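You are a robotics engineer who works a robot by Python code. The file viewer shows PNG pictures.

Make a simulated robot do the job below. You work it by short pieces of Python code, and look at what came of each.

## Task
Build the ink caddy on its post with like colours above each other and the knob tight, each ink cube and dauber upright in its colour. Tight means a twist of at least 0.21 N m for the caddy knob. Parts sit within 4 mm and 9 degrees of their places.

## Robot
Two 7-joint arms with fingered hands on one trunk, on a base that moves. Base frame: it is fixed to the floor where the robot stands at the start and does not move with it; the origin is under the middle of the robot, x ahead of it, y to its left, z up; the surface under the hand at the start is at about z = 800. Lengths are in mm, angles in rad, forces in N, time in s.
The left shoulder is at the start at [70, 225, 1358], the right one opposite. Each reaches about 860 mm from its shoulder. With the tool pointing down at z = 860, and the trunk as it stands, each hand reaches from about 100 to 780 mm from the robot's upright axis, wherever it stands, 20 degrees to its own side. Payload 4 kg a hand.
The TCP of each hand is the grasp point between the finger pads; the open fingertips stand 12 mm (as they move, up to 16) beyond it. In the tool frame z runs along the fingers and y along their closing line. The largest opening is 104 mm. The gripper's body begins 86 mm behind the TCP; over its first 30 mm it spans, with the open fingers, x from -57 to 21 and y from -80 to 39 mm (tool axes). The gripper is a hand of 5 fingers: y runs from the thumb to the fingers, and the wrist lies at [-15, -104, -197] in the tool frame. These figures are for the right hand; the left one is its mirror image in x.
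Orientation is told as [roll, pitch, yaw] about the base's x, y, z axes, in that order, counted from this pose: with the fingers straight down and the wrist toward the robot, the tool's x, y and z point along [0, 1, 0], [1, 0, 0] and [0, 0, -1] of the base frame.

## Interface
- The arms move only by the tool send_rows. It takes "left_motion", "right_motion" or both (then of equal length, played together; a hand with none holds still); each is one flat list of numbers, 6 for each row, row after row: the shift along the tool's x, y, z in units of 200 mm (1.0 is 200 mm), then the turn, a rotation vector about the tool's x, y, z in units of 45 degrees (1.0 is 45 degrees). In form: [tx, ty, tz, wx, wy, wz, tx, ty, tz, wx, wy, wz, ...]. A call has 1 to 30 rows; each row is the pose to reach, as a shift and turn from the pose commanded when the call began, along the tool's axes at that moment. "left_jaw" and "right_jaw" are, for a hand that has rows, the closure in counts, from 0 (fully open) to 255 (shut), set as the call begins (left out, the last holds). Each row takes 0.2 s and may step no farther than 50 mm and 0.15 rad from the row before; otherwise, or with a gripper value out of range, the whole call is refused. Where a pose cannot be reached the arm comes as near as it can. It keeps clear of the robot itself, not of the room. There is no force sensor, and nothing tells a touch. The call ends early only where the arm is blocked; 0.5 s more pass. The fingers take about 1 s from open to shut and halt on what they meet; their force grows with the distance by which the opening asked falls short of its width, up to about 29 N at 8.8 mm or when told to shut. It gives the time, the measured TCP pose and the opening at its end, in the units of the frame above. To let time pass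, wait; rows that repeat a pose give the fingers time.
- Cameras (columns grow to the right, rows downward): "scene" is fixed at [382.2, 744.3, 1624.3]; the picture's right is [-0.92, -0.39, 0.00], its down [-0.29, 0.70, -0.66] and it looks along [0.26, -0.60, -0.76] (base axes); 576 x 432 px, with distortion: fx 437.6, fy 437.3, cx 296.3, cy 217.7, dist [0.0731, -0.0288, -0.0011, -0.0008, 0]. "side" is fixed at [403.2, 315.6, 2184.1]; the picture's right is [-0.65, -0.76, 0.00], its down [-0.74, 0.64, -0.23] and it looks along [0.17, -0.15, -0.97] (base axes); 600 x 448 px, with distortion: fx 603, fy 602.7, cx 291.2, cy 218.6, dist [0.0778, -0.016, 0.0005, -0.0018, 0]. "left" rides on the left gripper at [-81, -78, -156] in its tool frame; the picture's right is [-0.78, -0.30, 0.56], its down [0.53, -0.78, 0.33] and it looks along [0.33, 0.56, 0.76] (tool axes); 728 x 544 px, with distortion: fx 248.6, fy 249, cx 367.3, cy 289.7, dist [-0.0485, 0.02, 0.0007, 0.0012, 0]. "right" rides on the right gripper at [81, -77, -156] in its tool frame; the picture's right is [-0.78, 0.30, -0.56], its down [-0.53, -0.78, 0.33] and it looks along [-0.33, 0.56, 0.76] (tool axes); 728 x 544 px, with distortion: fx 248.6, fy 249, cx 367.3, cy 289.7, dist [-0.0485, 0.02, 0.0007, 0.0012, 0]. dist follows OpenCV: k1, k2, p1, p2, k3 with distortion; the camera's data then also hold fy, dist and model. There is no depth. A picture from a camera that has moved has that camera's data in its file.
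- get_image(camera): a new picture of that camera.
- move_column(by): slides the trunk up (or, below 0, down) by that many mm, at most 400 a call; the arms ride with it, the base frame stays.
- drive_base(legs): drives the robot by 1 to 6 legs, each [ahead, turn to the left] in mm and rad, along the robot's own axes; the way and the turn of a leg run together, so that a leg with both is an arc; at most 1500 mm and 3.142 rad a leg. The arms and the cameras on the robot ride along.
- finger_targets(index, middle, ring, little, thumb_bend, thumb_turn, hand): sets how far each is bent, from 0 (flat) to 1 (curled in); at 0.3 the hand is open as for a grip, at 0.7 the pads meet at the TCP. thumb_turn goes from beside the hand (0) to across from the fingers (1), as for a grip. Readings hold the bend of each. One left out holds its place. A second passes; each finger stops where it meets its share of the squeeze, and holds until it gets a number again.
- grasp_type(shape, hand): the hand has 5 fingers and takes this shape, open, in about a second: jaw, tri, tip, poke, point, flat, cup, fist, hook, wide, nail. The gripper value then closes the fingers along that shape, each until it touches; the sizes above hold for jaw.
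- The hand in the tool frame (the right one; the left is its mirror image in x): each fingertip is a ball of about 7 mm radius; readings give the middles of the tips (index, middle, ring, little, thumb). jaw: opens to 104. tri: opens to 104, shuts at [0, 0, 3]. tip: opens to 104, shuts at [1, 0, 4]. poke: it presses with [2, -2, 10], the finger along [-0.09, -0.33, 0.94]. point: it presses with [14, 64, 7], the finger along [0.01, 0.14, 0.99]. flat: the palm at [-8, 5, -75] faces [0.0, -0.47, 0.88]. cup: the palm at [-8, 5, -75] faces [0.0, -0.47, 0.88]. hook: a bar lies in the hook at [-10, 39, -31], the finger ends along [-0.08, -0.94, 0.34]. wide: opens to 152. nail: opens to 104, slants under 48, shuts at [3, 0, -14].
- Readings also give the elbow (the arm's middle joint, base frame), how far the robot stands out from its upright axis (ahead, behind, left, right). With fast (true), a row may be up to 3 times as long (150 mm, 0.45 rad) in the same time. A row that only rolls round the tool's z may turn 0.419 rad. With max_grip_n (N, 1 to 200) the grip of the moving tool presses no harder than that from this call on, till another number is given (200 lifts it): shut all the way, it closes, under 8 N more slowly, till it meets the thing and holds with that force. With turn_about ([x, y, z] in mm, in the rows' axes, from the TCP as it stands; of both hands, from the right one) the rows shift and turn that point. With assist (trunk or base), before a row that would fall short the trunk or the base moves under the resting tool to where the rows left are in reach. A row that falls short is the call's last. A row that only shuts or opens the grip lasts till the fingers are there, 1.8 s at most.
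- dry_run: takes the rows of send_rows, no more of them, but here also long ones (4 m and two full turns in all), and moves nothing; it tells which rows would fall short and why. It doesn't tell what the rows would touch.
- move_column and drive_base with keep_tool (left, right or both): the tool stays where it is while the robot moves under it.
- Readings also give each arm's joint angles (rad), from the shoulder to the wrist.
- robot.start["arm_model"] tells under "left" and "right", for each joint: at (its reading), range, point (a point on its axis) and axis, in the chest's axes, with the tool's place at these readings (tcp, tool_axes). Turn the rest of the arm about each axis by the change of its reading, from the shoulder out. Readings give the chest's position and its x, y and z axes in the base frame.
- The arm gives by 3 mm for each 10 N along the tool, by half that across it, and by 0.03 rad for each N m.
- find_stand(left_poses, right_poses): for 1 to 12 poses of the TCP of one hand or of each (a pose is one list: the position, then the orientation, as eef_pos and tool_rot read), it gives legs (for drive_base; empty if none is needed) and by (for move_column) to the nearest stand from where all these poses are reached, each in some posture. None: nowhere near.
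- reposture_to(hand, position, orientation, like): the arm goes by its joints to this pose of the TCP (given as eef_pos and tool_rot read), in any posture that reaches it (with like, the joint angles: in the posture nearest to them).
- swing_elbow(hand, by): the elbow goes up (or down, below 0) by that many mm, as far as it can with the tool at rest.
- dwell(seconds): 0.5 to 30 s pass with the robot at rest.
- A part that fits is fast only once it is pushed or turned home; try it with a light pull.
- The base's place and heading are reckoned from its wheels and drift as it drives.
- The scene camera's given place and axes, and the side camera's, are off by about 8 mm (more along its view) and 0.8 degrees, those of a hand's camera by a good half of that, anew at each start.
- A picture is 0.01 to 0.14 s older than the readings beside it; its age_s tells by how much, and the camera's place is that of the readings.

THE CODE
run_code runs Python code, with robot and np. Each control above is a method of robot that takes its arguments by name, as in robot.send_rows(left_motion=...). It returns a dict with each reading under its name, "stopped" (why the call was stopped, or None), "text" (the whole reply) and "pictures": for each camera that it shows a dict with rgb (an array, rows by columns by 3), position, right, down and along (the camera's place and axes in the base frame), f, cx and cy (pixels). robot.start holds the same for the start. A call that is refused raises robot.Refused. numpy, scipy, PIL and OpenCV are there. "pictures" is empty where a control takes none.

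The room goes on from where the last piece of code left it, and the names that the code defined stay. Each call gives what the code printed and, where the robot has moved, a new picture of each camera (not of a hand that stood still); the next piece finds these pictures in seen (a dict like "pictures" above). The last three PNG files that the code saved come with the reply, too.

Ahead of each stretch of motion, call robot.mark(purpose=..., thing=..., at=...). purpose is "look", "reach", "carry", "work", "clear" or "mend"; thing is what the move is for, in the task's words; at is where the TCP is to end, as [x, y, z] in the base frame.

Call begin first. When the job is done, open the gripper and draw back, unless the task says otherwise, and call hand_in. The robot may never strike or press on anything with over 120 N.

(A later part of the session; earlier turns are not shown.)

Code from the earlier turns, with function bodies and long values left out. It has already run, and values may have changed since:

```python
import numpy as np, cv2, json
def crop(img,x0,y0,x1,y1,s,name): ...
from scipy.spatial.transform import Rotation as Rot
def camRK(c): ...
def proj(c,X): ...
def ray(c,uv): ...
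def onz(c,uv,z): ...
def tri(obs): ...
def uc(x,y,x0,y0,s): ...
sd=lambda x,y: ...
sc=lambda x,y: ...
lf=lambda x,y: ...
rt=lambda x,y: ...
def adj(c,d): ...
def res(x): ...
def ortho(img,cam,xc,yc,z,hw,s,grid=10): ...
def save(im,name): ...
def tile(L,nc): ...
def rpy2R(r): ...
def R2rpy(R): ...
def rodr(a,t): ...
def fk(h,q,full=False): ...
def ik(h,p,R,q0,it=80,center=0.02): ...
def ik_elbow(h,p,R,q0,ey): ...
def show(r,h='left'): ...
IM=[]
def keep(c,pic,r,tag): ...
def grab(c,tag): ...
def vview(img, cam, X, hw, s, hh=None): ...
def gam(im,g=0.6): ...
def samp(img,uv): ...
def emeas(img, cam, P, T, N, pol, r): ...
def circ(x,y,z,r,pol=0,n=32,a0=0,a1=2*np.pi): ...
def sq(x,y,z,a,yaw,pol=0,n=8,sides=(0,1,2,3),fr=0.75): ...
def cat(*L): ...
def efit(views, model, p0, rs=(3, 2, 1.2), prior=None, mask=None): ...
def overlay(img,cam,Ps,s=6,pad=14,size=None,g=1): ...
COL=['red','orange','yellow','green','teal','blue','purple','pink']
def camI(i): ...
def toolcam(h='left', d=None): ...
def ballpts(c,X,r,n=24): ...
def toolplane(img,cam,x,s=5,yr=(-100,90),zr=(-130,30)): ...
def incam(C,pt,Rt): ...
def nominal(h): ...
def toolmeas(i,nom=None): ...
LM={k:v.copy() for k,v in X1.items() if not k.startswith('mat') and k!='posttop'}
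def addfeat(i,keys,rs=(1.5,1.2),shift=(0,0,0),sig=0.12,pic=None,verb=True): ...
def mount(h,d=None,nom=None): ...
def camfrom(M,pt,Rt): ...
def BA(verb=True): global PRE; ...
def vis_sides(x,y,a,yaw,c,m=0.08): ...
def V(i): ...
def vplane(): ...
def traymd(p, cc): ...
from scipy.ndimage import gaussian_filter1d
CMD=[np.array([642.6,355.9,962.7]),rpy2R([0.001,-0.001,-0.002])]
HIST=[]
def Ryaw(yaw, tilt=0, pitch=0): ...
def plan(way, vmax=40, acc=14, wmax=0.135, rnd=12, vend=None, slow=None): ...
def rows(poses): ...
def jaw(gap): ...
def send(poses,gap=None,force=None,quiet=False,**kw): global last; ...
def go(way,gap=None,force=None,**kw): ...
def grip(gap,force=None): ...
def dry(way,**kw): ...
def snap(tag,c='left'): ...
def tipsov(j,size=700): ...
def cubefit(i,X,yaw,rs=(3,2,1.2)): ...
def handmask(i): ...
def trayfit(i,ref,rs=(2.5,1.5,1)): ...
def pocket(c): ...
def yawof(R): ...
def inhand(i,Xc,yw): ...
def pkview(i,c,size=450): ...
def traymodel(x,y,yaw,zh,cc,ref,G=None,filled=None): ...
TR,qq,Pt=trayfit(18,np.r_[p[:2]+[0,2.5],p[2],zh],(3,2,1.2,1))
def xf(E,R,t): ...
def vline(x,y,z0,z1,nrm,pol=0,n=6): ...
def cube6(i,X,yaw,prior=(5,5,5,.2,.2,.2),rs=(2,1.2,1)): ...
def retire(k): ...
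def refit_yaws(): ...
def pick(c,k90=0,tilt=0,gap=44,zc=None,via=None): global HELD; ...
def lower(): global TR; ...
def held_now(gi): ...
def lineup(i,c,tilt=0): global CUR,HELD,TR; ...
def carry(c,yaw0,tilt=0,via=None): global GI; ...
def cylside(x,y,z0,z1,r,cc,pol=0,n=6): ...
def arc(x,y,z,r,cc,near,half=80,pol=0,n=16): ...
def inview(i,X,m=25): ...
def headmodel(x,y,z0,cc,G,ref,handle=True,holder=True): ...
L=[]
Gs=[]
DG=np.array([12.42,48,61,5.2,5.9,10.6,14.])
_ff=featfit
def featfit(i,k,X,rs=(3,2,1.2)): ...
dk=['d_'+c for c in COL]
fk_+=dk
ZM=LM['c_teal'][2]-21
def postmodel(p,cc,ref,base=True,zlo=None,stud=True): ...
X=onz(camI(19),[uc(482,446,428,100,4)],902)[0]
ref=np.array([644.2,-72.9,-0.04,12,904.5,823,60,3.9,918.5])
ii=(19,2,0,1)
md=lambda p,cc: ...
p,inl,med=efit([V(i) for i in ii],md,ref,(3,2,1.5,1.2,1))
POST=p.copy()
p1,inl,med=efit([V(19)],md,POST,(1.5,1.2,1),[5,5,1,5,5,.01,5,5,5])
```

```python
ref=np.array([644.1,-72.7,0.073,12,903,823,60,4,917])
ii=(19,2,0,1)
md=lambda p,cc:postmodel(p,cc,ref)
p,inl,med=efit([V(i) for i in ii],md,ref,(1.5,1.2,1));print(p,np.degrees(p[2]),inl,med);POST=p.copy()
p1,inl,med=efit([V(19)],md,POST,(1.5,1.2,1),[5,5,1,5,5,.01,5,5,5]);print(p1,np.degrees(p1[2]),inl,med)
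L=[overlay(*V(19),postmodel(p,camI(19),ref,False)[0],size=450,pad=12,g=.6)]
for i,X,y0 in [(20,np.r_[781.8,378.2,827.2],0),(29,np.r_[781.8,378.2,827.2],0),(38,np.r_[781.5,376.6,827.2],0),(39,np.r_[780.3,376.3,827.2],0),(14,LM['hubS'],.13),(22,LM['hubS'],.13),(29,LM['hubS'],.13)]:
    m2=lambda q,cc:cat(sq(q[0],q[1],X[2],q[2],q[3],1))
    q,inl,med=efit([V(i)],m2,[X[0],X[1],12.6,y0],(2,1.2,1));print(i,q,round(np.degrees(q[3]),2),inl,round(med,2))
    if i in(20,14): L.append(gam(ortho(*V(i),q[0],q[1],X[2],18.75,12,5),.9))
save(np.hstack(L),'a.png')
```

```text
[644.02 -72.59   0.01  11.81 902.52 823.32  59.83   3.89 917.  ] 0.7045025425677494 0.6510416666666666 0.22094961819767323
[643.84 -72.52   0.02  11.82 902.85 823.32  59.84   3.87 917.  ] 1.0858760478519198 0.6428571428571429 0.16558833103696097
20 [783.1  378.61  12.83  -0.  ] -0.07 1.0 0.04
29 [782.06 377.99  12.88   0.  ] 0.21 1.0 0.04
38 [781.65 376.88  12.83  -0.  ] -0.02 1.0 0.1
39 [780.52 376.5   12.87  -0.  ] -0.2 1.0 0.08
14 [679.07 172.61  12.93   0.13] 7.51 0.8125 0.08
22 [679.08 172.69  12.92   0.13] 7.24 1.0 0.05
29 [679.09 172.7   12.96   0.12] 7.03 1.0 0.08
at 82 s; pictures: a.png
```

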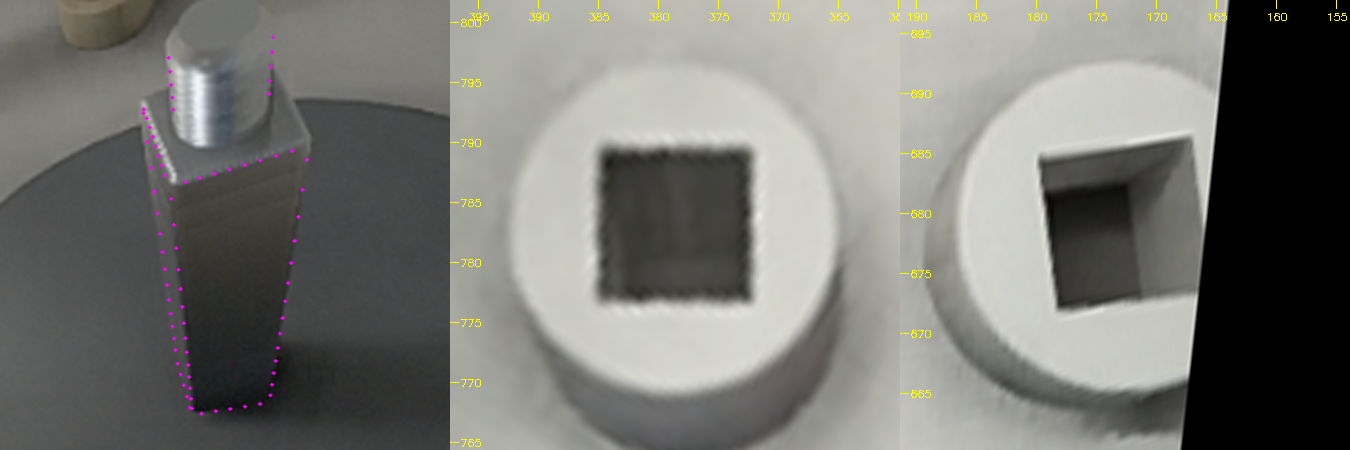

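```python
def linefit(i,z,c,axis,rng,mode,srch=1.2):
    # follow a ridge or an edge on the plane z; axis 0: line runs along x, searching in y
    C=camI(i);img=IM[i]['pic']['rgb'];t=np.linspace(rng[0],rng[1],25);s=np.arange(-srch,srch,.02);out=[]
    for a in t:
        Pp=np.zeros((len(s),3));Pp[:,2]=z;Pp[:,axis]=a;Pp[:,1-axis]=c+s
        v=0
        for d in(-.25,0,.25):
            Q=Pp.copy();Q[:,axis]+=d;v=v+samp(img,proj(C,Q)).mean(1)
        v=gaussian_filter1d(v,6,mode='nearest');g=v if mode==0 else mode*np.gradient(v);out.append(c+s[np.argmax(g)])
    k=np.polyfit(t,out,1);return np.degrees(np.arctan(k[0]))*(1 if axis==0 else -1),np.polyval(k,t.mean()),np.std(out-np.polyval(k,t))
print('left ridge',linefit(19,903,-66.9,0,(639.5,648.5),0))
print('front edge',linefit(19,903,638.2,1,(-77.5,-68.5),1))
print('right edge',linefit(19,903,-78.1,0,(639.5,643),1))
print('foot front',linefit(19,823,638.0,1,(-77.5,-68.5),-1,2))
q,inl,med=efit([V(19)],lambda q,cc:circ(q[0],q[1],823-.8,q[2],0,72),[644,-72.6,60],(2,1.2,1));print('base disc',q,inl,med)
q,inl,med=efit([V(0)],lambda q,cc:circ(q[0],q[1],823-.8,q[2],1,72),[644,-72.6,60],(2,1.2,1));print('base disc side',q,inl,med)
q,inl,med=efit([V(19)],lambda q,cc:arc(q[0],q[1],903,4,cc,True,80),[644,-72.6],(2,1.2,1));print('stud foot',q,inl,med)
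o=[gam(ortho(*V(19),644,-72.6,z,11,30,5),g) for z,g in((903,.7),(823,.45))]
for im,z in zip(o,(903,823)):
    for yw,col in((4,(255,0,255)),):
        Pq=sq(644,-72.6,z,12,np.radians(yw),n=7,fr=1)[0]
        for a in Pq: cv2.circle(im,(int((-72.6+11-a[1])*30),int((644+11-a[0])*30)),2,col,-1)
save(np.hstack(o),'a.png')
```

```text
left ridge (np.float64(3.94744502055075), np.float64(-66.9984), np.float64(0.025796362295725562))
front edge (np.float64(3.160692297036529), np.float64(637.8775999999998), np.float64(0.0736491474701293))
right edge (np.float64(2.0602485476937695), np.float64(-78.59759999999997), np.float64(0.0071476731017338785))
foot front (np.float64(-16.93293798595559), np.float64(637.2863999999997), np.float64(0.49203165626738726))
base disc [644.06 -72.52  59.79] 0.75 0.13859519929405179
base disc side [643.24 -70.88  61.26] 0.9027777777777778 0.21668075635588294
stud foot [644.71 -72.63] 0.8125 0.12495543467994688
at 82 s; pictures: a.png
```

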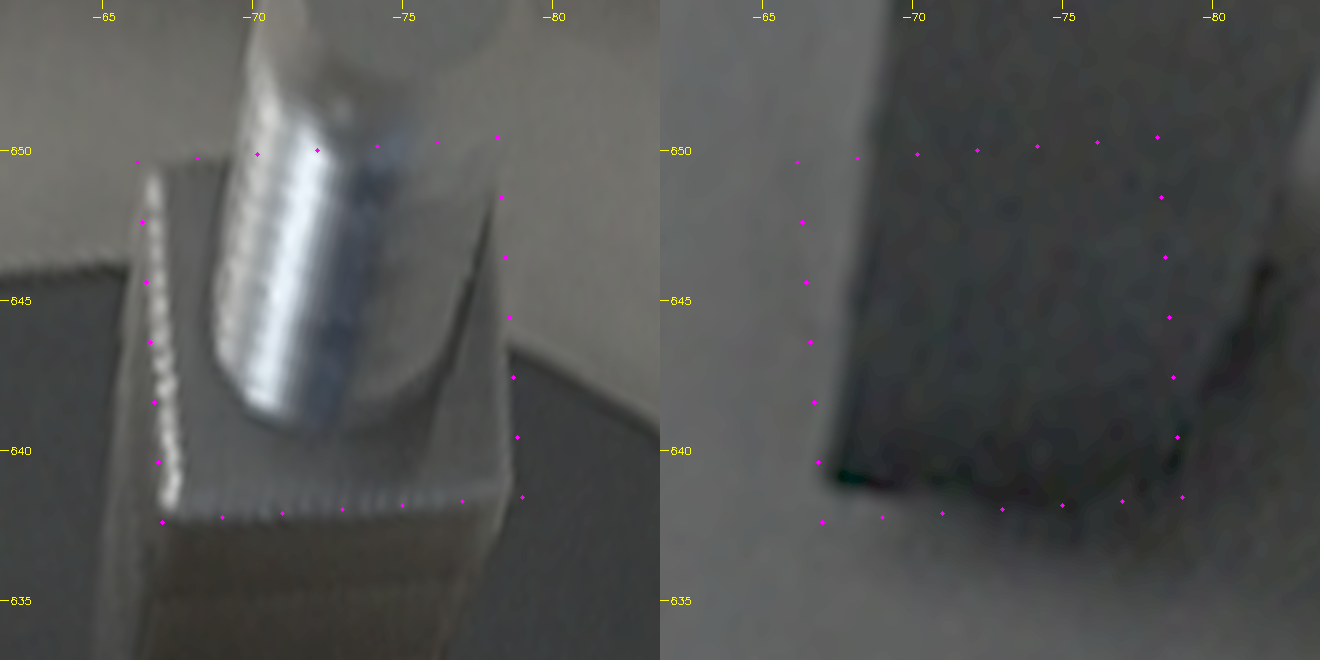

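```python
PX=np.array([644.1,-72.55]);PYAW=3.7
def dryposes(ps):
    d=robot.dry_run(left_motion=rows(ps));print(d['text'].split('left fingertips')[0]);return 'every row is in reach' in d['text']
hub=np.array([781.3,377.6])
ok=dryposes([(np.r_[hub,860],Ryaw(0)),(np.r_[hub,826.7],Ryaw(0)),(np.r_[hub,900],Ryaw(0)),(np.r_[PX+[40,150],952],Ryaw(3)),(np.r_[PX,952],Ryaw(4)),(np.r_[PX,900],Ryaw(4)),(np.r_[PX,842],Ryaw(4))])
if ok:
    t=np.r_[hub+[0.7,0],826.7];robot.mark(purpose='reach',thing='lower tray of the ink caddy',at=[float(v) for v in t])
    go([(np.r_[CMD[0][:2],862],CMD[1]),(np.r_[t[:2],862],Ryaw(0)),(t,Ryaw(0))],gap=39,rnd=8,slow=(8,6))
    iA=snap('at hub L open');addfeat(iA,fk_,rs=(2,1.2))
    r=grip(0,20);print(r['left_fingertips'])
    iB=snap('grip hub L');addfeat(iB,fk_,rs=(2,1.2));BA()
    crop(IM[iB]['pic']['rgb'],250,200,520,450,4,'a.png')
```

```text
every row is in reach

t 85.0 n 11 cmd [782.  377.6 826.7] err [-0.7  0.2 -0.4] [ 0.  2. -2.] gap 38.2 elbow [371.8, 438.1, 1064.6] chestz 1279.1 
40 
t 87.3 n 1 cmd [782.  377.6 826.7] err [-1.3  0.2 -0.7] [-0.  2.  0.] gap 20.7 elbow [373.5, 438.1, 1061.7] chestz 1279.1 
[[-8.7, 16.0, 4.1], [9.6, 14.5, 4.3], [24.6, -5.6, -64.9], [36.3, -7.3, -68.9], [0.5, -20.1, 2.0]]
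41 
chi2 158 dof 460 pre [-0.81 -0.59 -1.27] left mount [ -78.66  -78.83 -155.59] [-1.32  3.8  -0.01 -6.16 -4.37 -5.16] sd [0.39 0.35 0.67 0.77 0.65 0.85]
pose devs {32: [-0.4, 0.6, 0.2, -0.1, -0.1, -0.5], 33: [0.1, 0.5, -0.3, 0.2, -0.1, -0.4], 34: [-0.4, 0.2, -0.3, -0.3, -0.1, 1.2], 35: [-0.0, -0.8, -0.1, -0.0, 0.1, -0.0], 36: [0.2, 0.2, 0.7, -0.2, 0.1, 0.3], 37: [-0.5, 0.2, -0.1, 0.1, -0.0, 0.3]}
at 87 s; pictures: scene, left, side, a.png
```

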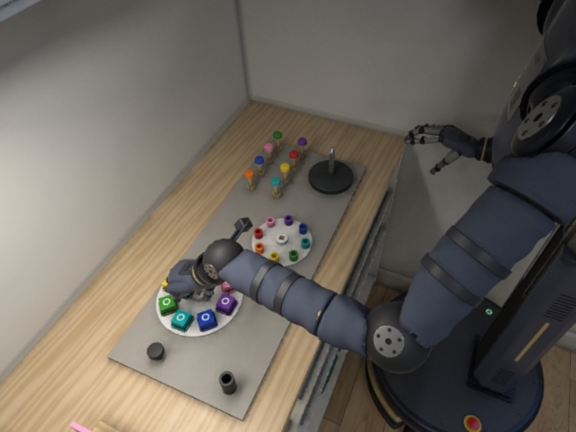

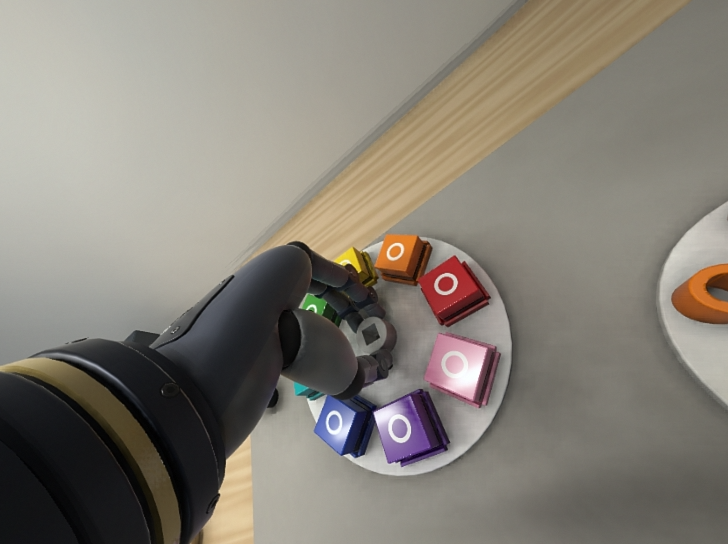

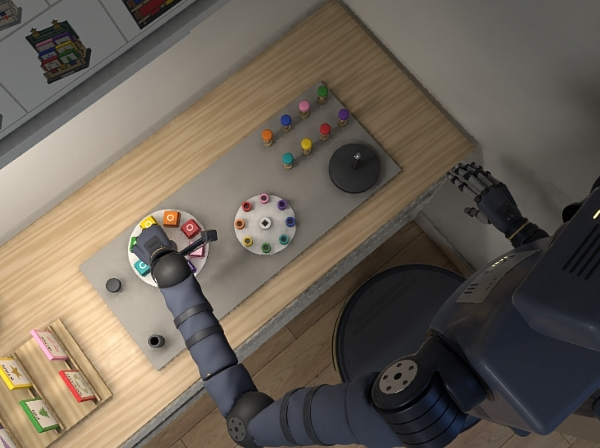

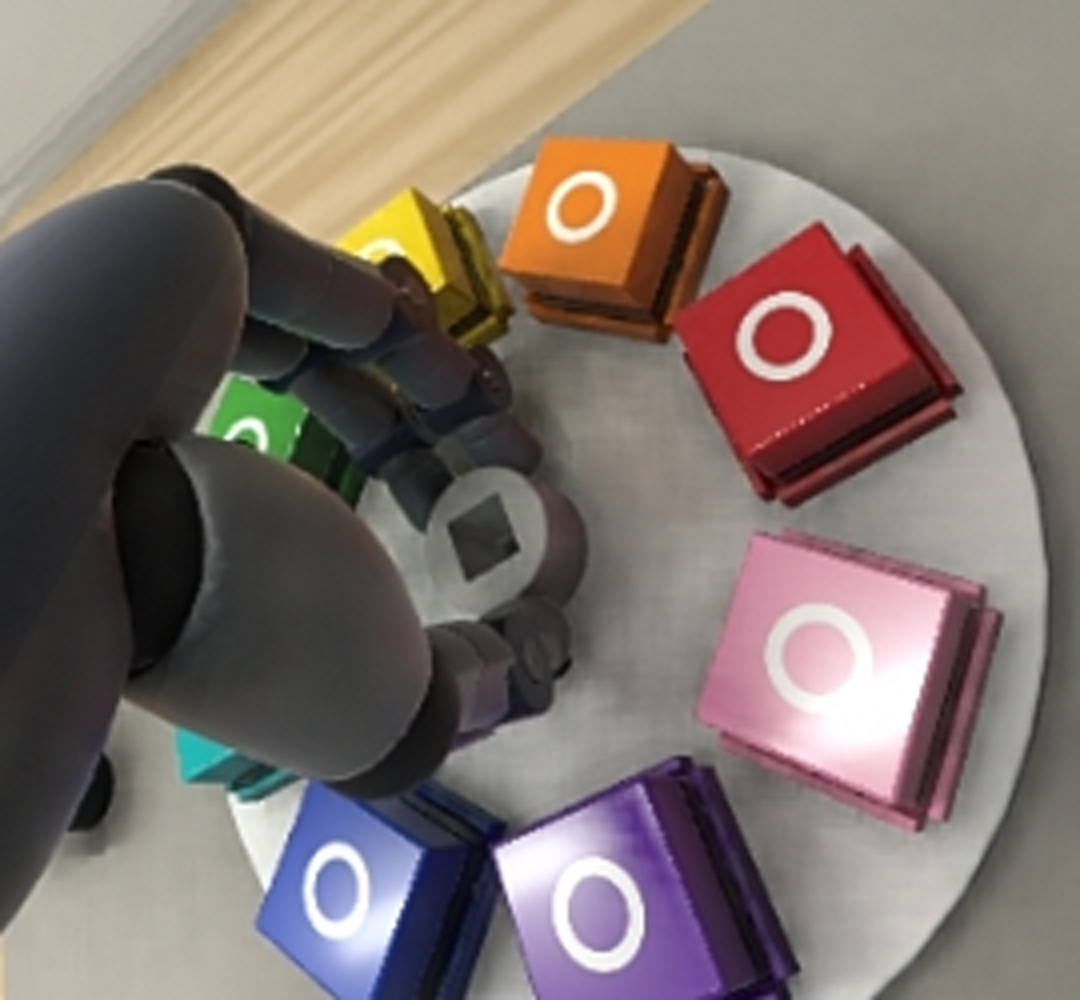

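```python
ZH=LM['c_teal'][2]-1.0
TR[3]=ZH;TR,qq,Pt=trayfit(iA,TR,(2,1.5,1));print('trayfit',TR,np.degrees(TR[2]),qq)
qh,inl,med=efit([V(iA)],lambda q,cc:sq(q[0],q[1],ZH,q[2],q[3],1),[TR[0],TR[1],12.85,TR[2]],(2,1.2,1));print('hole',qh,np.degrees(qh[3]),inl,med)
qr,inl,med=efit([V(iA)],lambda q,cc:circ(q[0],q[1],ZH-16,q[2],-1,60,np.radians(150),np.radians(310)),[TR[0],TR[1],91.8],(2,1.2,1),[5,5,.1]);print('rim',qr,inl,med)
T0=np.r_[qh[:2],ZH];Y0=(TR[2]*2+qh[3])/3;Rz0=rodr([0,0,1.],Y0);RING={}
for c in ('orange','red','pink','purple','blue'):
    pk,pa=pocket(c);p,inl,med,Ps=featfit(iA,'c_',np.r_[pk,ZH+5.1],(2,1.2,1));RING[c]=Rz0.T@(np.r_[p[:2],ZH+5.1]-T0);print(c,p,p[:2]-pk,inl,med)
rim0=Rz0.T@(np.r_[qr[:2],ZH-16]-T0)
EL=cat(*[circ(*RING[c],7.72,-1) for c in RING],*[circ(*RING[c],4.75,1) for c in RING],sq(0,0,0,12.85,0,1),circ(*rim0,qr[2],-1,50,np.radians(150),np.radians(310)))
def rigid(i,E,X,R,rs=(3,2,1.2,1),prior=(9,9,9,.3,.3,.3),views=None):
    md=lambda p,cc:xf(E,Rot.from_rotvec(p[3:]).as_matrix()@R,p[:3])
    p,inl,med=efit(views or [V(i)],md,np.r_[X,0,0,0],rs,prior)
    return p[:3],Rot.from_rotvec(p[3:]).as_matrix()@R,(round(inl,2),round(med,2)),md(p,None)[0]
def pose_str(X,R): return 'at %s tilt(x,y)deg %s yaw %.2f'%(X,np.degrees(R[:2,2]),np.degrees(np.arctan2(R[1,0],R[0,0])))
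for i in (iA,iB):
    X,R,qq,Ps=rigid(i,EL,T0,Rz0);pt,Rt=IM[i]['T'];print(i,pose_str(X,R),qq,'in tool',Rt.T@(X-pt))
HX,HR=Rt.T@(X-pt),Rt.T@R
save(overlay(*V(iB),Ps,size=800,pad=5),'a.png')
```

```text
trayfit [780.53 376.17  -0.01 827.16] -0.3127519645403223 (0.38, 0.21)
hole [780.66 376.    12.82   0.  ] 0.2357740742152654 1.0 0.0381689255163716
rim [780.33 375.86  91.25] 1.0 0.1127449084555919
orange [827.59 329.21   7.58   5.06] [0.44 0.17] 1.0 0.041891211892583845
red [780.31 309.79   7.6    5.09] [ 0.15 -0.08] 1.0 0.06374137556332814
pink [733.78 329.35   7.57   5.12] [ 0.39 -0.2 ] 0.953125 0.05321354152439853
purple [715.16 376.36   7.57   5.11] [ 0.93 -0.18] 1.0 0.054395511835467245
blue [734.55 423.85   7.6    5.08] [0.64 0.54] 1.0 0.0594346780915839
40 at [780.63 376.03 827.15] tilt(x,y)deg [-0.08  0.06] yaw -0.17 (0.81, 0.27) in tool [-1.29 -0.57 -0.81]
41 at [780.83 376.35 827.61] tilt(x,y)deg [-0.01  0.09] yaw -0.16 (0.79, 0.24) in tool [-1.2  -0.63 -1.23]
at 87 s; pictures: a.png
```

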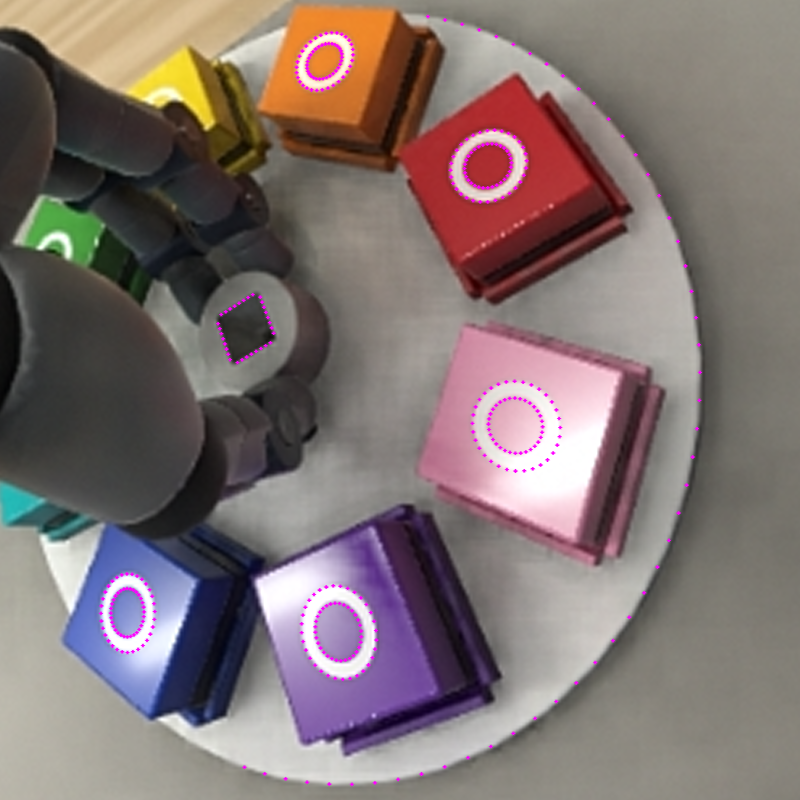

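```python
EL=cat(*[circ(*RING[c],7.6,-1) for c in RING],*[circ(*RING[c],5.08,1) for c in RING],sq(0,0,0,12.82,0,1),circ(*rim0,qr[2],-1,50,np.radians(150),np.radians(310)))
robot.mark(purpose='carry',thing='lower tray of the ink caddy',at=[644.1,-72.6,843])
r=go([(CMD[0]+[0,0,35],CMD[1])],acc=7)
i=snap('tray lifted');pt,Rt=IM[i]['T'];X,R,qq,Ps=rigid(i,EL,pt+Rt@HX,Rt@HR,(5,3,2,1.2,1));print(pose_str(X,R),qq,'in tool',Rt.T@(X-pt),r['left_fingertips'])
HX,HR=Rt.T@(X-pt),Rt.T@R
if qq[0]>.7 and np.degrees(np.linalg.norm(R[:2,2]))<4:
    Rw=rodr([0,0,1.],np.radians(PYAW))@HR.T;t=np.r_[PX,917+20+7]-Rw@HX
    r=go([(np.r_[CMD[0][:2]+[-15,-50],915],CMD[1]),(np.r_[t[:2]+[50,170],952],Rw),(np.r_[t[:2],952],Rw),(t,Rw)],vmax=36,acc=7,rnd=14)
    i=snap('tray over post');jr=snap('tray over post','right')
    addfeat(i,fk_,rs=(2,1.5,1.2),sig=.2);BA()
    pt,Rt=IM[i]['T'];X,R,qq,Ps=rigid(i,EL,pt+Rt@HX,Rt@HR);print(i,pose_str(X,R),qq,'in tool',Rt.T@(X-pt),r['left_fingertips'])
    save(gam(vview(*V(jr),(644,-73,900),110,5,80)),'b.png')
save(overlay(*V(i),Ps,size=800,pad=60),'a.png')
```

```text
t 88.7 n 5 cmd [782.  377.6 861.7] err [ 0.6 -0.2  0.9] [-0.  2.  0.] gap 18.2 elbow [371.3, 448.6, 1076.3] chestz 1279.1 
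at [783.29 376.37 863.14] tilt(x,y)deg [ 0.87 -0.98] yaw -0.28 (1.0, 0.07) in tool [-1.1   0.23 -0.71] [[-8.7, 16.0, 4.1], [8.8, 14.6, 3.6], [25.4, -3.5, -66.0], [36.6, -4.7, -69.6], [-0.6, -18.9, 2.9]]
t 92.8 n 19 cmd [643.8  -71.48 943.27] err [-0.5  -1.52  0.63] [-1.  2. -3.] gap 18.1 elbow [434.4, 203.9, 1009.5] chestz 1278.8 
43 hubS(-0.7,-1.0) u_blue(-0.5,-0.8) u_teal(-0.5,-0.9) u_green(-0.4,-1.0) d_green(-1.0,-0.4)
chi2 159 dof 470 pre [-0.89 -0.57 -1.27] left mount [ -78.64  -78.86 -155.57] [-1.28  3.84 -0.02 -6.28 -4.29 -5.38] sd [0.39 0.34 0.66 0.68 0.62 0.75]
pose devs {33: [0.1, 0.4, -0.3, 0.2, -0.0, -0.4], 34: [-0.4, 0.2, -0.4, -0.4, -0.2, 1.2], 35: [-0.0, -0.8, -0.1, -0.0, 0.0, -0.0], 36: [0.2, 0.2, 0.6, -0.2, 0.1, 0.4], 37: [-0.5, 0.2, -0.1, 0.1, -0.0, 0.3], 43: [0.2, 0.2, 0.4, 0.4, -0.2, -0.1]}
43 at [643.71 -73.73 944.92] tilt(x,y)deg [ 0.38 -0.27] yaw 3.45 (0.88, 0.07) in tool [-1.34  0.33 -0.42] [[-8.7, 16.0, 4.1], [8.8, 14.6, 3.6], [25.4, -3.5, -66.0], [36.6, -4.7, -69.6], [-0.6, -18.9, 2.9]]
at 93 s; pictures: scene, left, side, b.png, a.png
```

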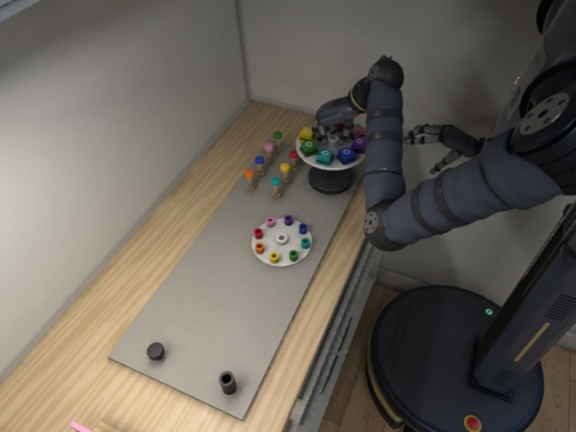

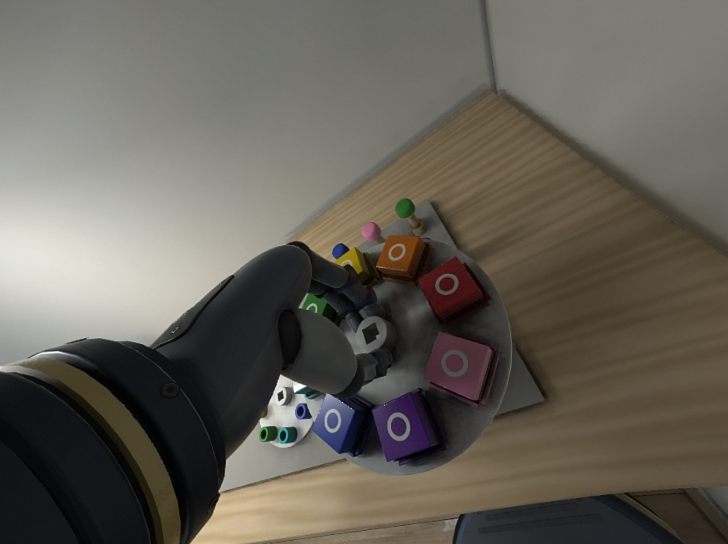

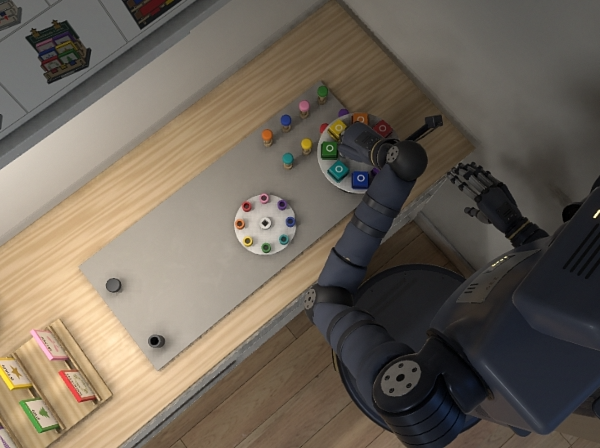

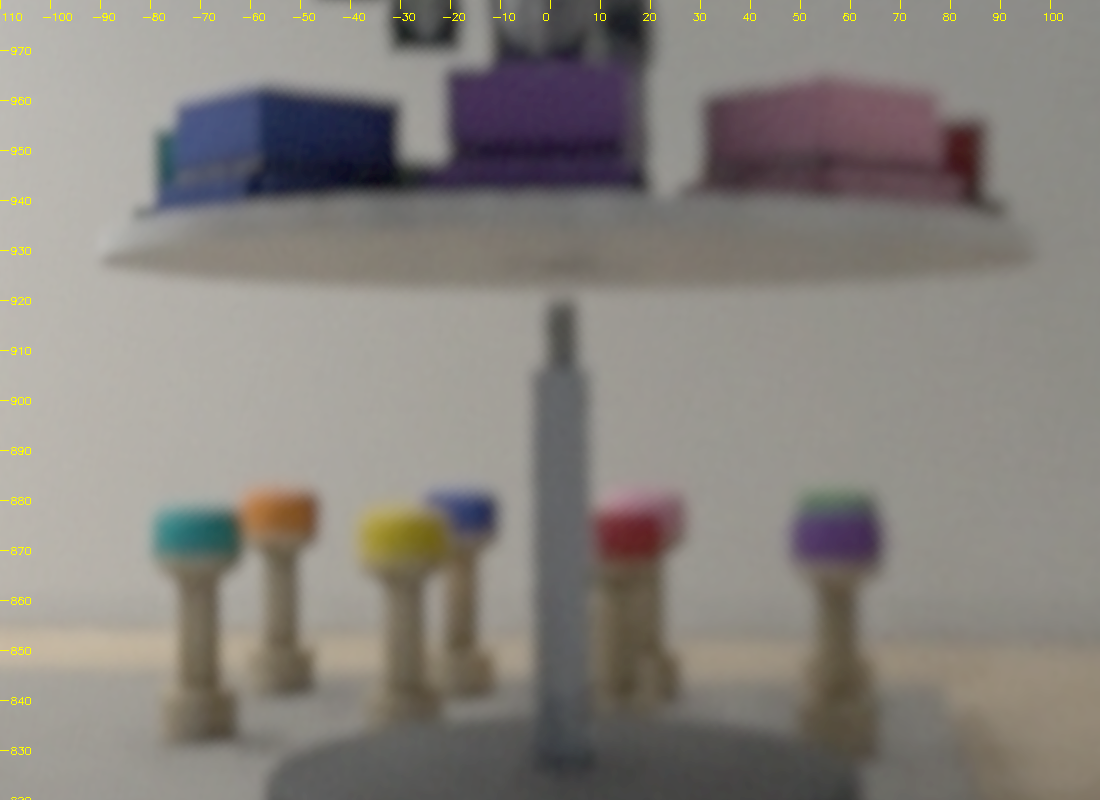

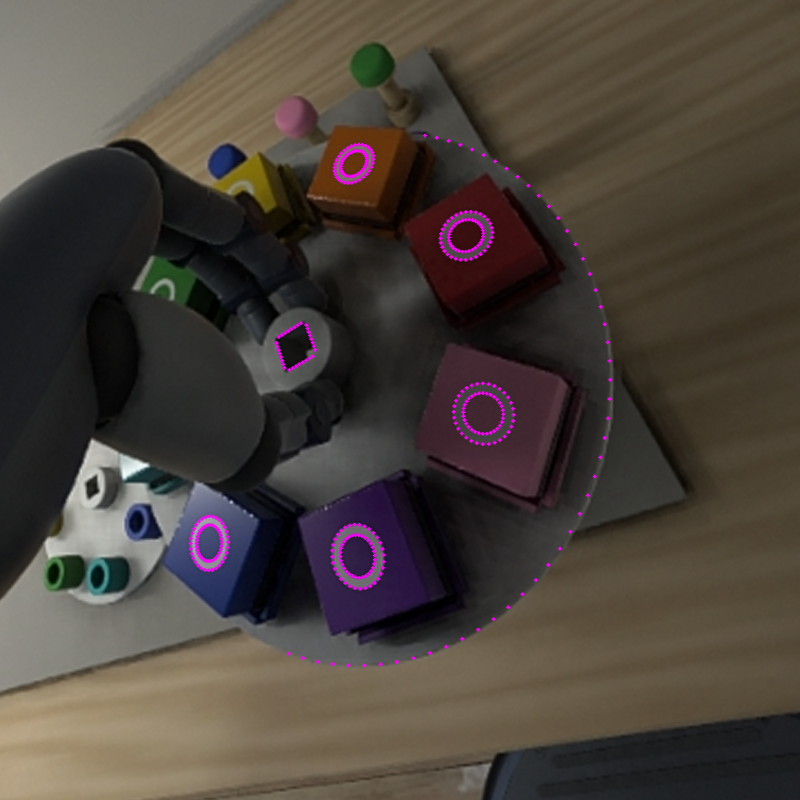

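```python
def postnow():
    q,inl,med=efit([V(19)],lambda q,cc:circ(q[0],q[1],ZH-4.8,q[2],0,72),[PX[0],PX[1],59.8],(1.2,1));return q[:2]
print('post now',postnow(),LM['c_teal'][2])
def alignto(X,R,h,zbot,yaw=None,level=True):
    # commanded pose that puts the held part's bottom centre (h below X) on the post axis at height zbot, level and at the post's yaw
    B=X-h*R[:,2];Rd=rodr([0,0,1.],np.radians(PYAW if yaw is None else yaw))
    dR=Rd@R.T if level else rodr([0,0,1.],np.radians(PYAW if yaw is None else yaw)-np.arctan2(R[1,0],R[0,0]))
    pt=IM[CI]['T'][0];new=np.r_[PX,zbot]+dR@(pt-B)
    return CMD[0]+(new-pt),dR@CMD[1]
CI=i;t,Rw=alignto(X,R,20,905.5);print(t)
r=go([(np.r_[t[:2],CMD[0][2]-5],Rw),(t,Rw)],acc=5,rnd=2)
i=snap('tray on stud');jr=snap('tray on stud','right')
addfeat(i,fk_,rs=(2,1.5,1.2),sig=.2);BA()
pt,Rt=IM[i]['T'];X,R,qq,Ps=rigid(i,EL,pt+Rt@HX,Rt@HR);print(i,pose_str(X,R),qq,'bottom',X-20*R[:,2],'in tool',Rt.T@(X-pt),postnow())
save(gam(vview(*V(jr),(644,-73,900),110,5,50)),'b.png')
save(np.hstack([overlay(*V(i),Ps,size=600,pad=40,g=.7),gam(ortho(*V(i),X[0],X[1],X[2],20,15,5))]),'a.png')
```

```text
post now [643.87 -72.54] 828.0933371267313
[644.19 -70.3  923.85]
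t 93.9 n 4 cmd [644.19 -70.3  923.85] err [-0.79  0.4   0.85] [ 2.  7. -8.] gap 17.8 elbow [431.1, 210.9, 1008.5] chestz 1278.7 
45 u_blue(0.4,2.2) u_teal(0.5,2.2) d_green(1.3,1.4) d_blue(1.0,2.1)
chi2 165 dof 478 pre [-0.64 -0.55 -1.24] left mount [ -78.59  -78.75 -155.46] [-1.28  3.83  0.17 -6.23 -4.42 -5.39] sd [0.39 0.33 0.66 0.63 0.6  0.69]
pose devs {34: [-0.4, 0.3, -0.3, -0.3, -0.1, 1.2], 35: [-0.0, -0.8, -0.1, -0.0, 0.1, -0.0], 36: [0.2, 0.3, 0.7, -0.2, 0.1, 0.4], 37: [-0.5, 0.3, -0.1, 0.1, -0.0, 0.3], 43: [0.3, 0.4, 0.5, 0.4, -0.3, 0.1], 45: [-0.2, -1.0, -0.5, -0.4, 0.3, -0.3]}
45 at [643.67 -72.52 925.21] tilt(x,y)deg [-0.01  0.55] yaw 2.16 (0.89, 0.07) bottom [643.68 -72.71 905.21] in tool [-1.52  0.24 -0.28] [644.03 -72.21]
at 94 s; pictures: scene, left, side, b.png, a.png
```

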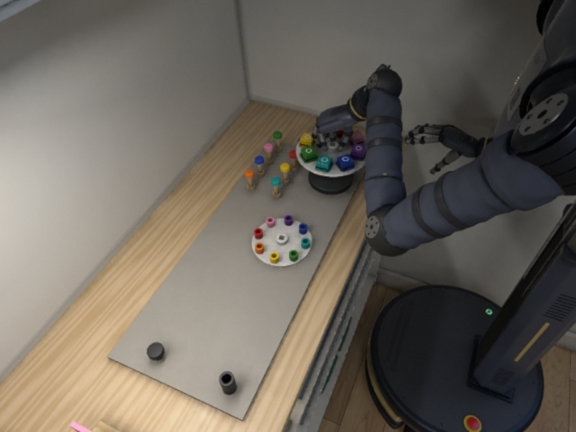

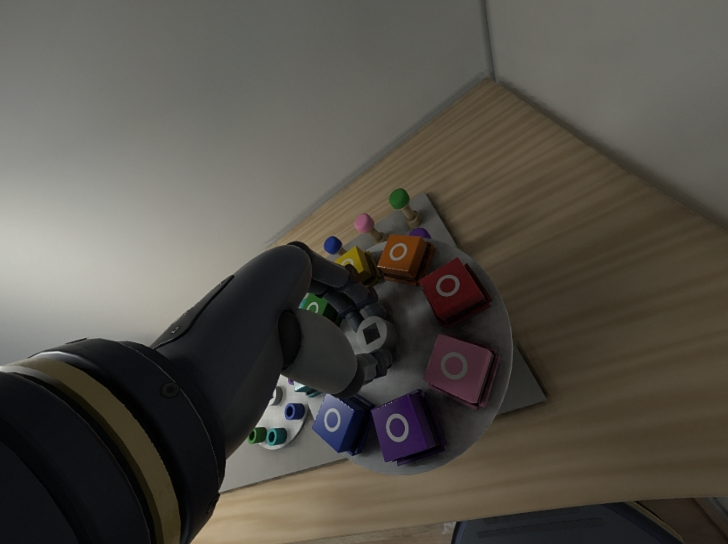

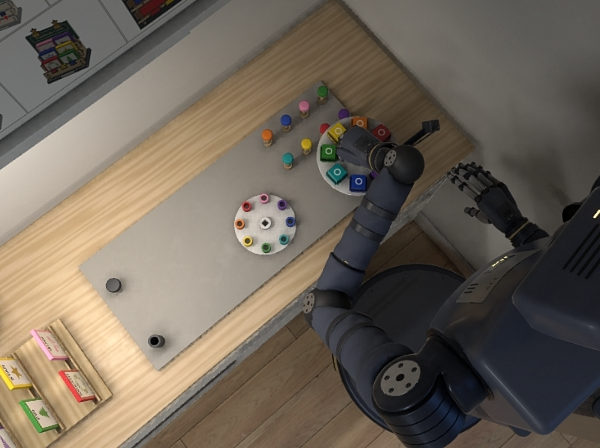

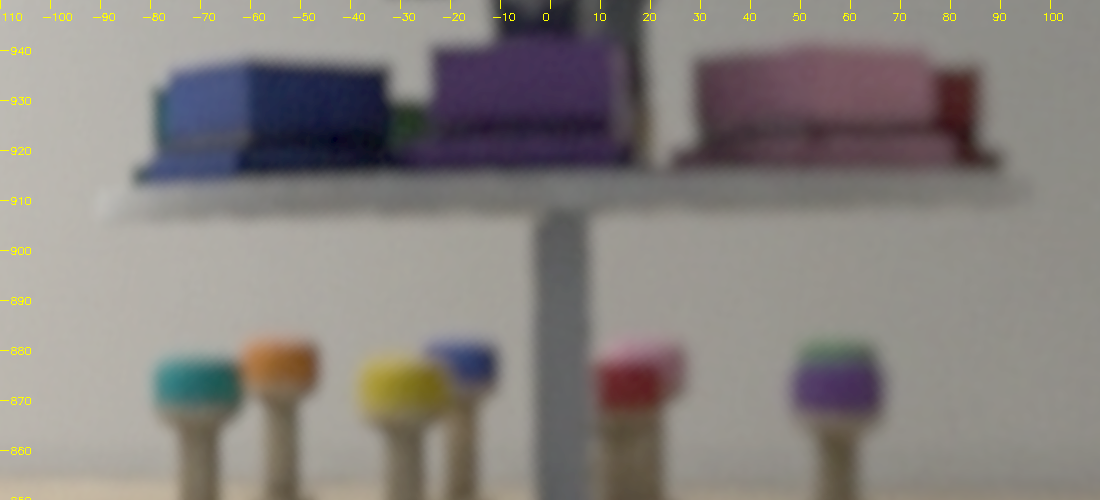

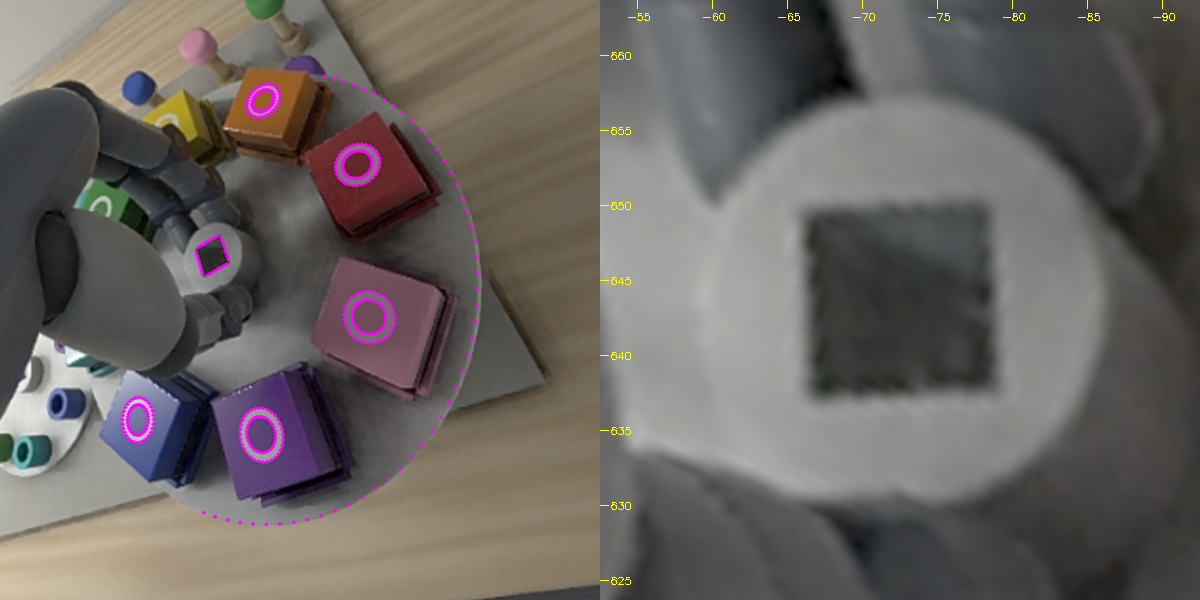

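```python
PX=postnow();CI=i;HX,HR=Rt.T@(X-pt),Rt.T@R
t,Rw=alignto(X,R,20,896.5);print(t)
r=send([(np.r_[t[:2],CMD[0][2]],Rw)]+[(np.r_[t[:2],z],Rw) for z in np.linspace(CMD[0][2],t[2],5)[1:]])
i=snap('tray on square');jr=snap('tray on square','right')
addfeat(i,fk_,rs=(2,1.5,1.2),sig=.2);BA(False)
pt,Rt=IM[i]['T'];X,R,qq,Ps=rigid(i,EL,pt+Rt@HX,Rt@HR,(4,3,2,1.2,1));print(i,pose_str(X,R),qq,'bottom',X-20*R[:,2],'in tool',Rt.T@(X-pt),postnow(),r['left_fingertips'])
save(gam(vview(*V(jr),(644,-73,900),110,5,50)),'b.png')
save(np.hstack([overlay(*V(i),Ps,size=600,pad=40,g=.7),gam(ortho(*V(i),X[0],X[1],X[2],20,15,5))]),'a.png')
```

```text
[644.51 -69.99 915.15]
t 95.2 n 5 cmd [644.51 -69.99 915.15] err [-0.91 -0.41  0.15] [ 2.  3. -6.] gap 18.1 elbow [427.8, 208.4, 1001.9] chestz 1278.6 
47 u_blue(0.0,0.1) u_teal(0.2,-0.2) d_green(-0.6,0.3) d_blue(-0.7,0.0)
47 at [643.81 -72.44 916.06] tilt(x,y)deg [ 0.1  -0.17] yaw 4.29 (0.89, 0.07) bottom [643.78 -72.38 896.06] in tool [-1.76  0.25 -0.36] [644.07 -72.1 ] [[-9.7, 15.5, 3.5], [8.8, 14.6, 3.6], [25.4, -3.5, -66.0], [36.6, -4.7, -69.6], [0.5, -19.0, 3.3]]
at 95 s; pictures: scene, left, side, b.png, a.png
```

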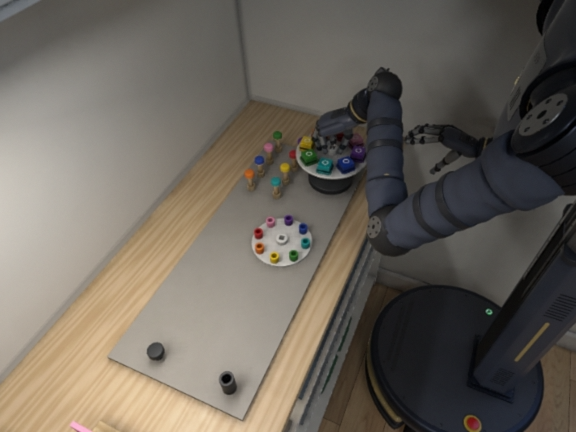

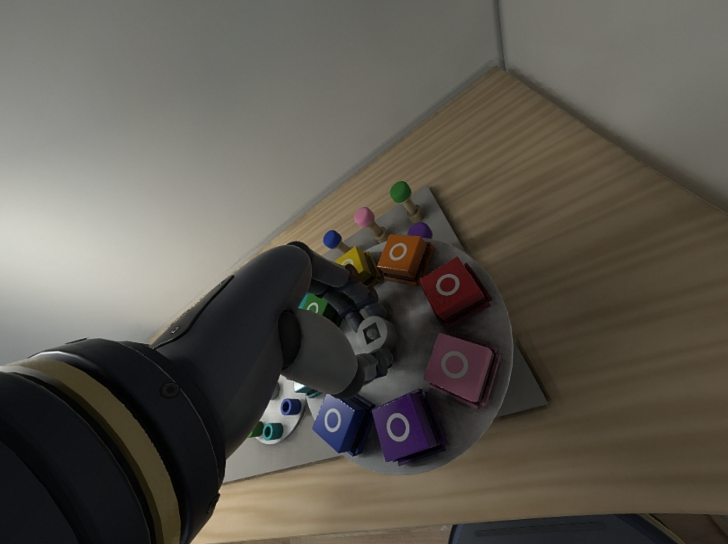

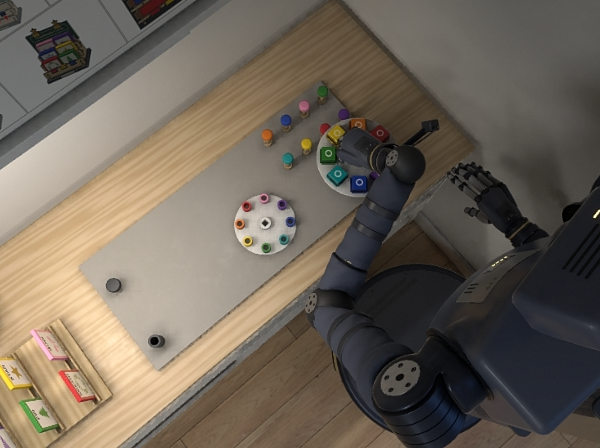

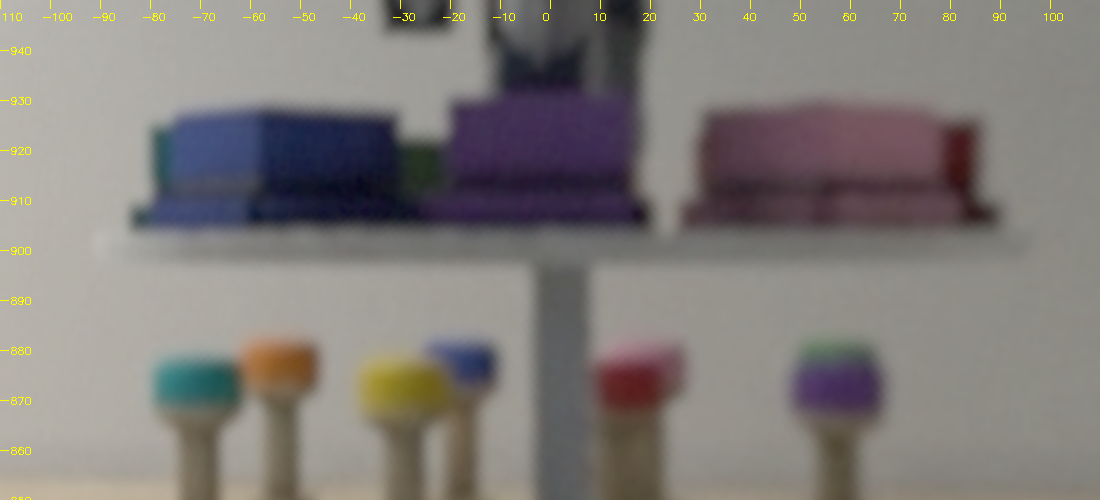

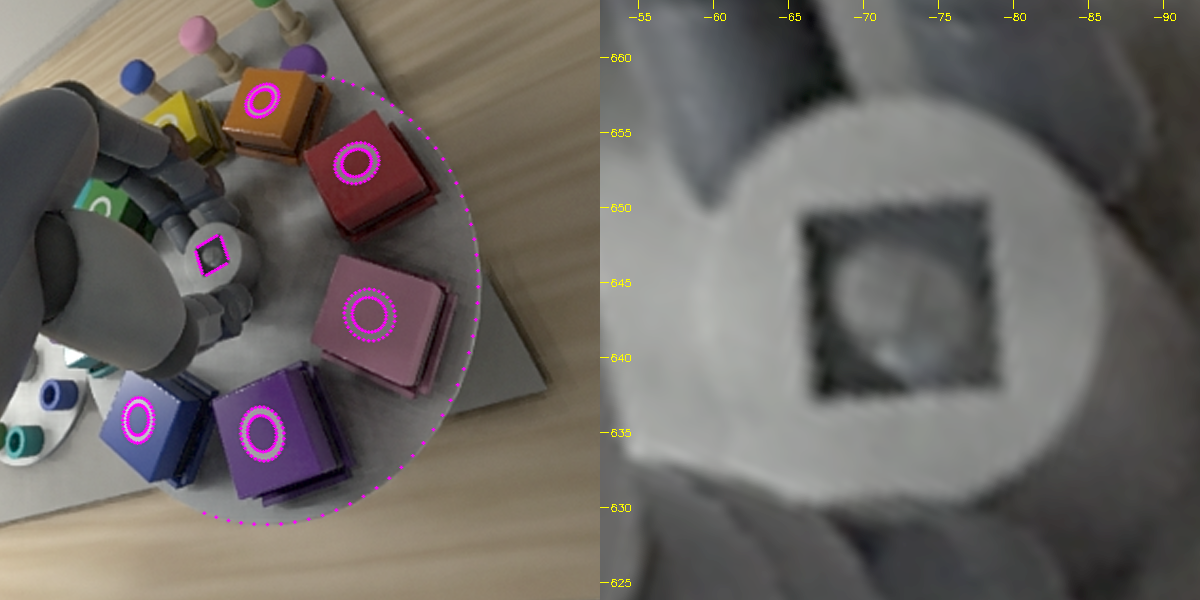

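```python
HX,HR=Rt.T@(X-pt),Rt.T@R
xy=CMD[0][:2]+[0.25,0.2];Rw=CMD[1]
r=go([(np.r_[xy,860],Rw)],vmax=10,acc=4)
i=snap('tray half down');addfeat(i,fk_,rs=(2,1.5,1.2),sig=.2);BA(False)
pt,Rt=IM[i]['T'];X,R,qq,Ps=rigid(i,EL,pt+Rt@HX,Rt@HR,(4,3,2,1.2,1));print(i,pose_str(X,R),qq,'bottom',X-20*R[:,2],'in tool',Rt.T@(X-pt),postnow())
if HIST[-1][2][2]<2.5 and np.linalg.norm(Rt.T@(X-pt)-HX)<2.5:
    zb=LM['c_teal'][2]-21+16
    r=go([(np.r_[xy,CMD[0][2]-(X[2]-20-zb)-0.3],Rw)],vmax=5,acc=3)
    i=snap('tray down');addfeat(i,fk_,rs=(2,1.5,1.2),sig=.2);BA(False)
    pt,Rt=IM[i]['T'];X,R,qq,Ps=rigid(i,EL,pt+Rt@HX,Rt@HR,(4,3,2,1.2,1));print(i,pose_str(X,R),qq,'bottom',X-20*R[:,2],zb,'in tool',Rt.T@(X-pt))
jr=snap('tray down','right')
save(gam(vview(*V(jr),(644,-73,870),110,5,70)),'b.png')
```

```text
t 97.1 n 8 cmd [644.76 -69.79 860.  ] err [-0.76  0.09  1.4 ] [ 4.  3. -6.] gap 18.1 elbow [411.5, 215.4, 990.2] chestz 1278.7 
49 d_red(0.0,0.2) d_green(-0.0,0.0) d_blue(0.3,0.1) d_purple(0.1,0.3)
49 at [644.64 -71.71 860.65] tilt(x,y)deg [ 0.14 -0.01] yaw 4.67 (0.86, 0.09) bottom [644.59 -71.7  840.65] in tool [-1.96  0.12 -0.33] [644.16 -72.03]
t 98.6 n 5 cmd [644.76 -69.79 842.21] err [-0.86 -0.91  2.19] [ 3.  1. -7.] gap 17.5 elbow [409.0, 218.3, 991.2] chestz 1277.3 
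50 d_red(1.1,0.2) d_orange(1.9,0.7) d_green(1.5,-0.1) d_blue(1.7,0.5) d_purple(1.1,0.0)
50 at [644.46 -72.06 844.68] tilt(x,y)deg [-0.04  0.09] yaw 7.92 (0.89, 0.08) bottom [644.47 -72.09 824.68] 823.1584468831458 in tool [-2.06 -0.03 -0.38]
at 99 s; pictures: scene, left, side, b.png
```

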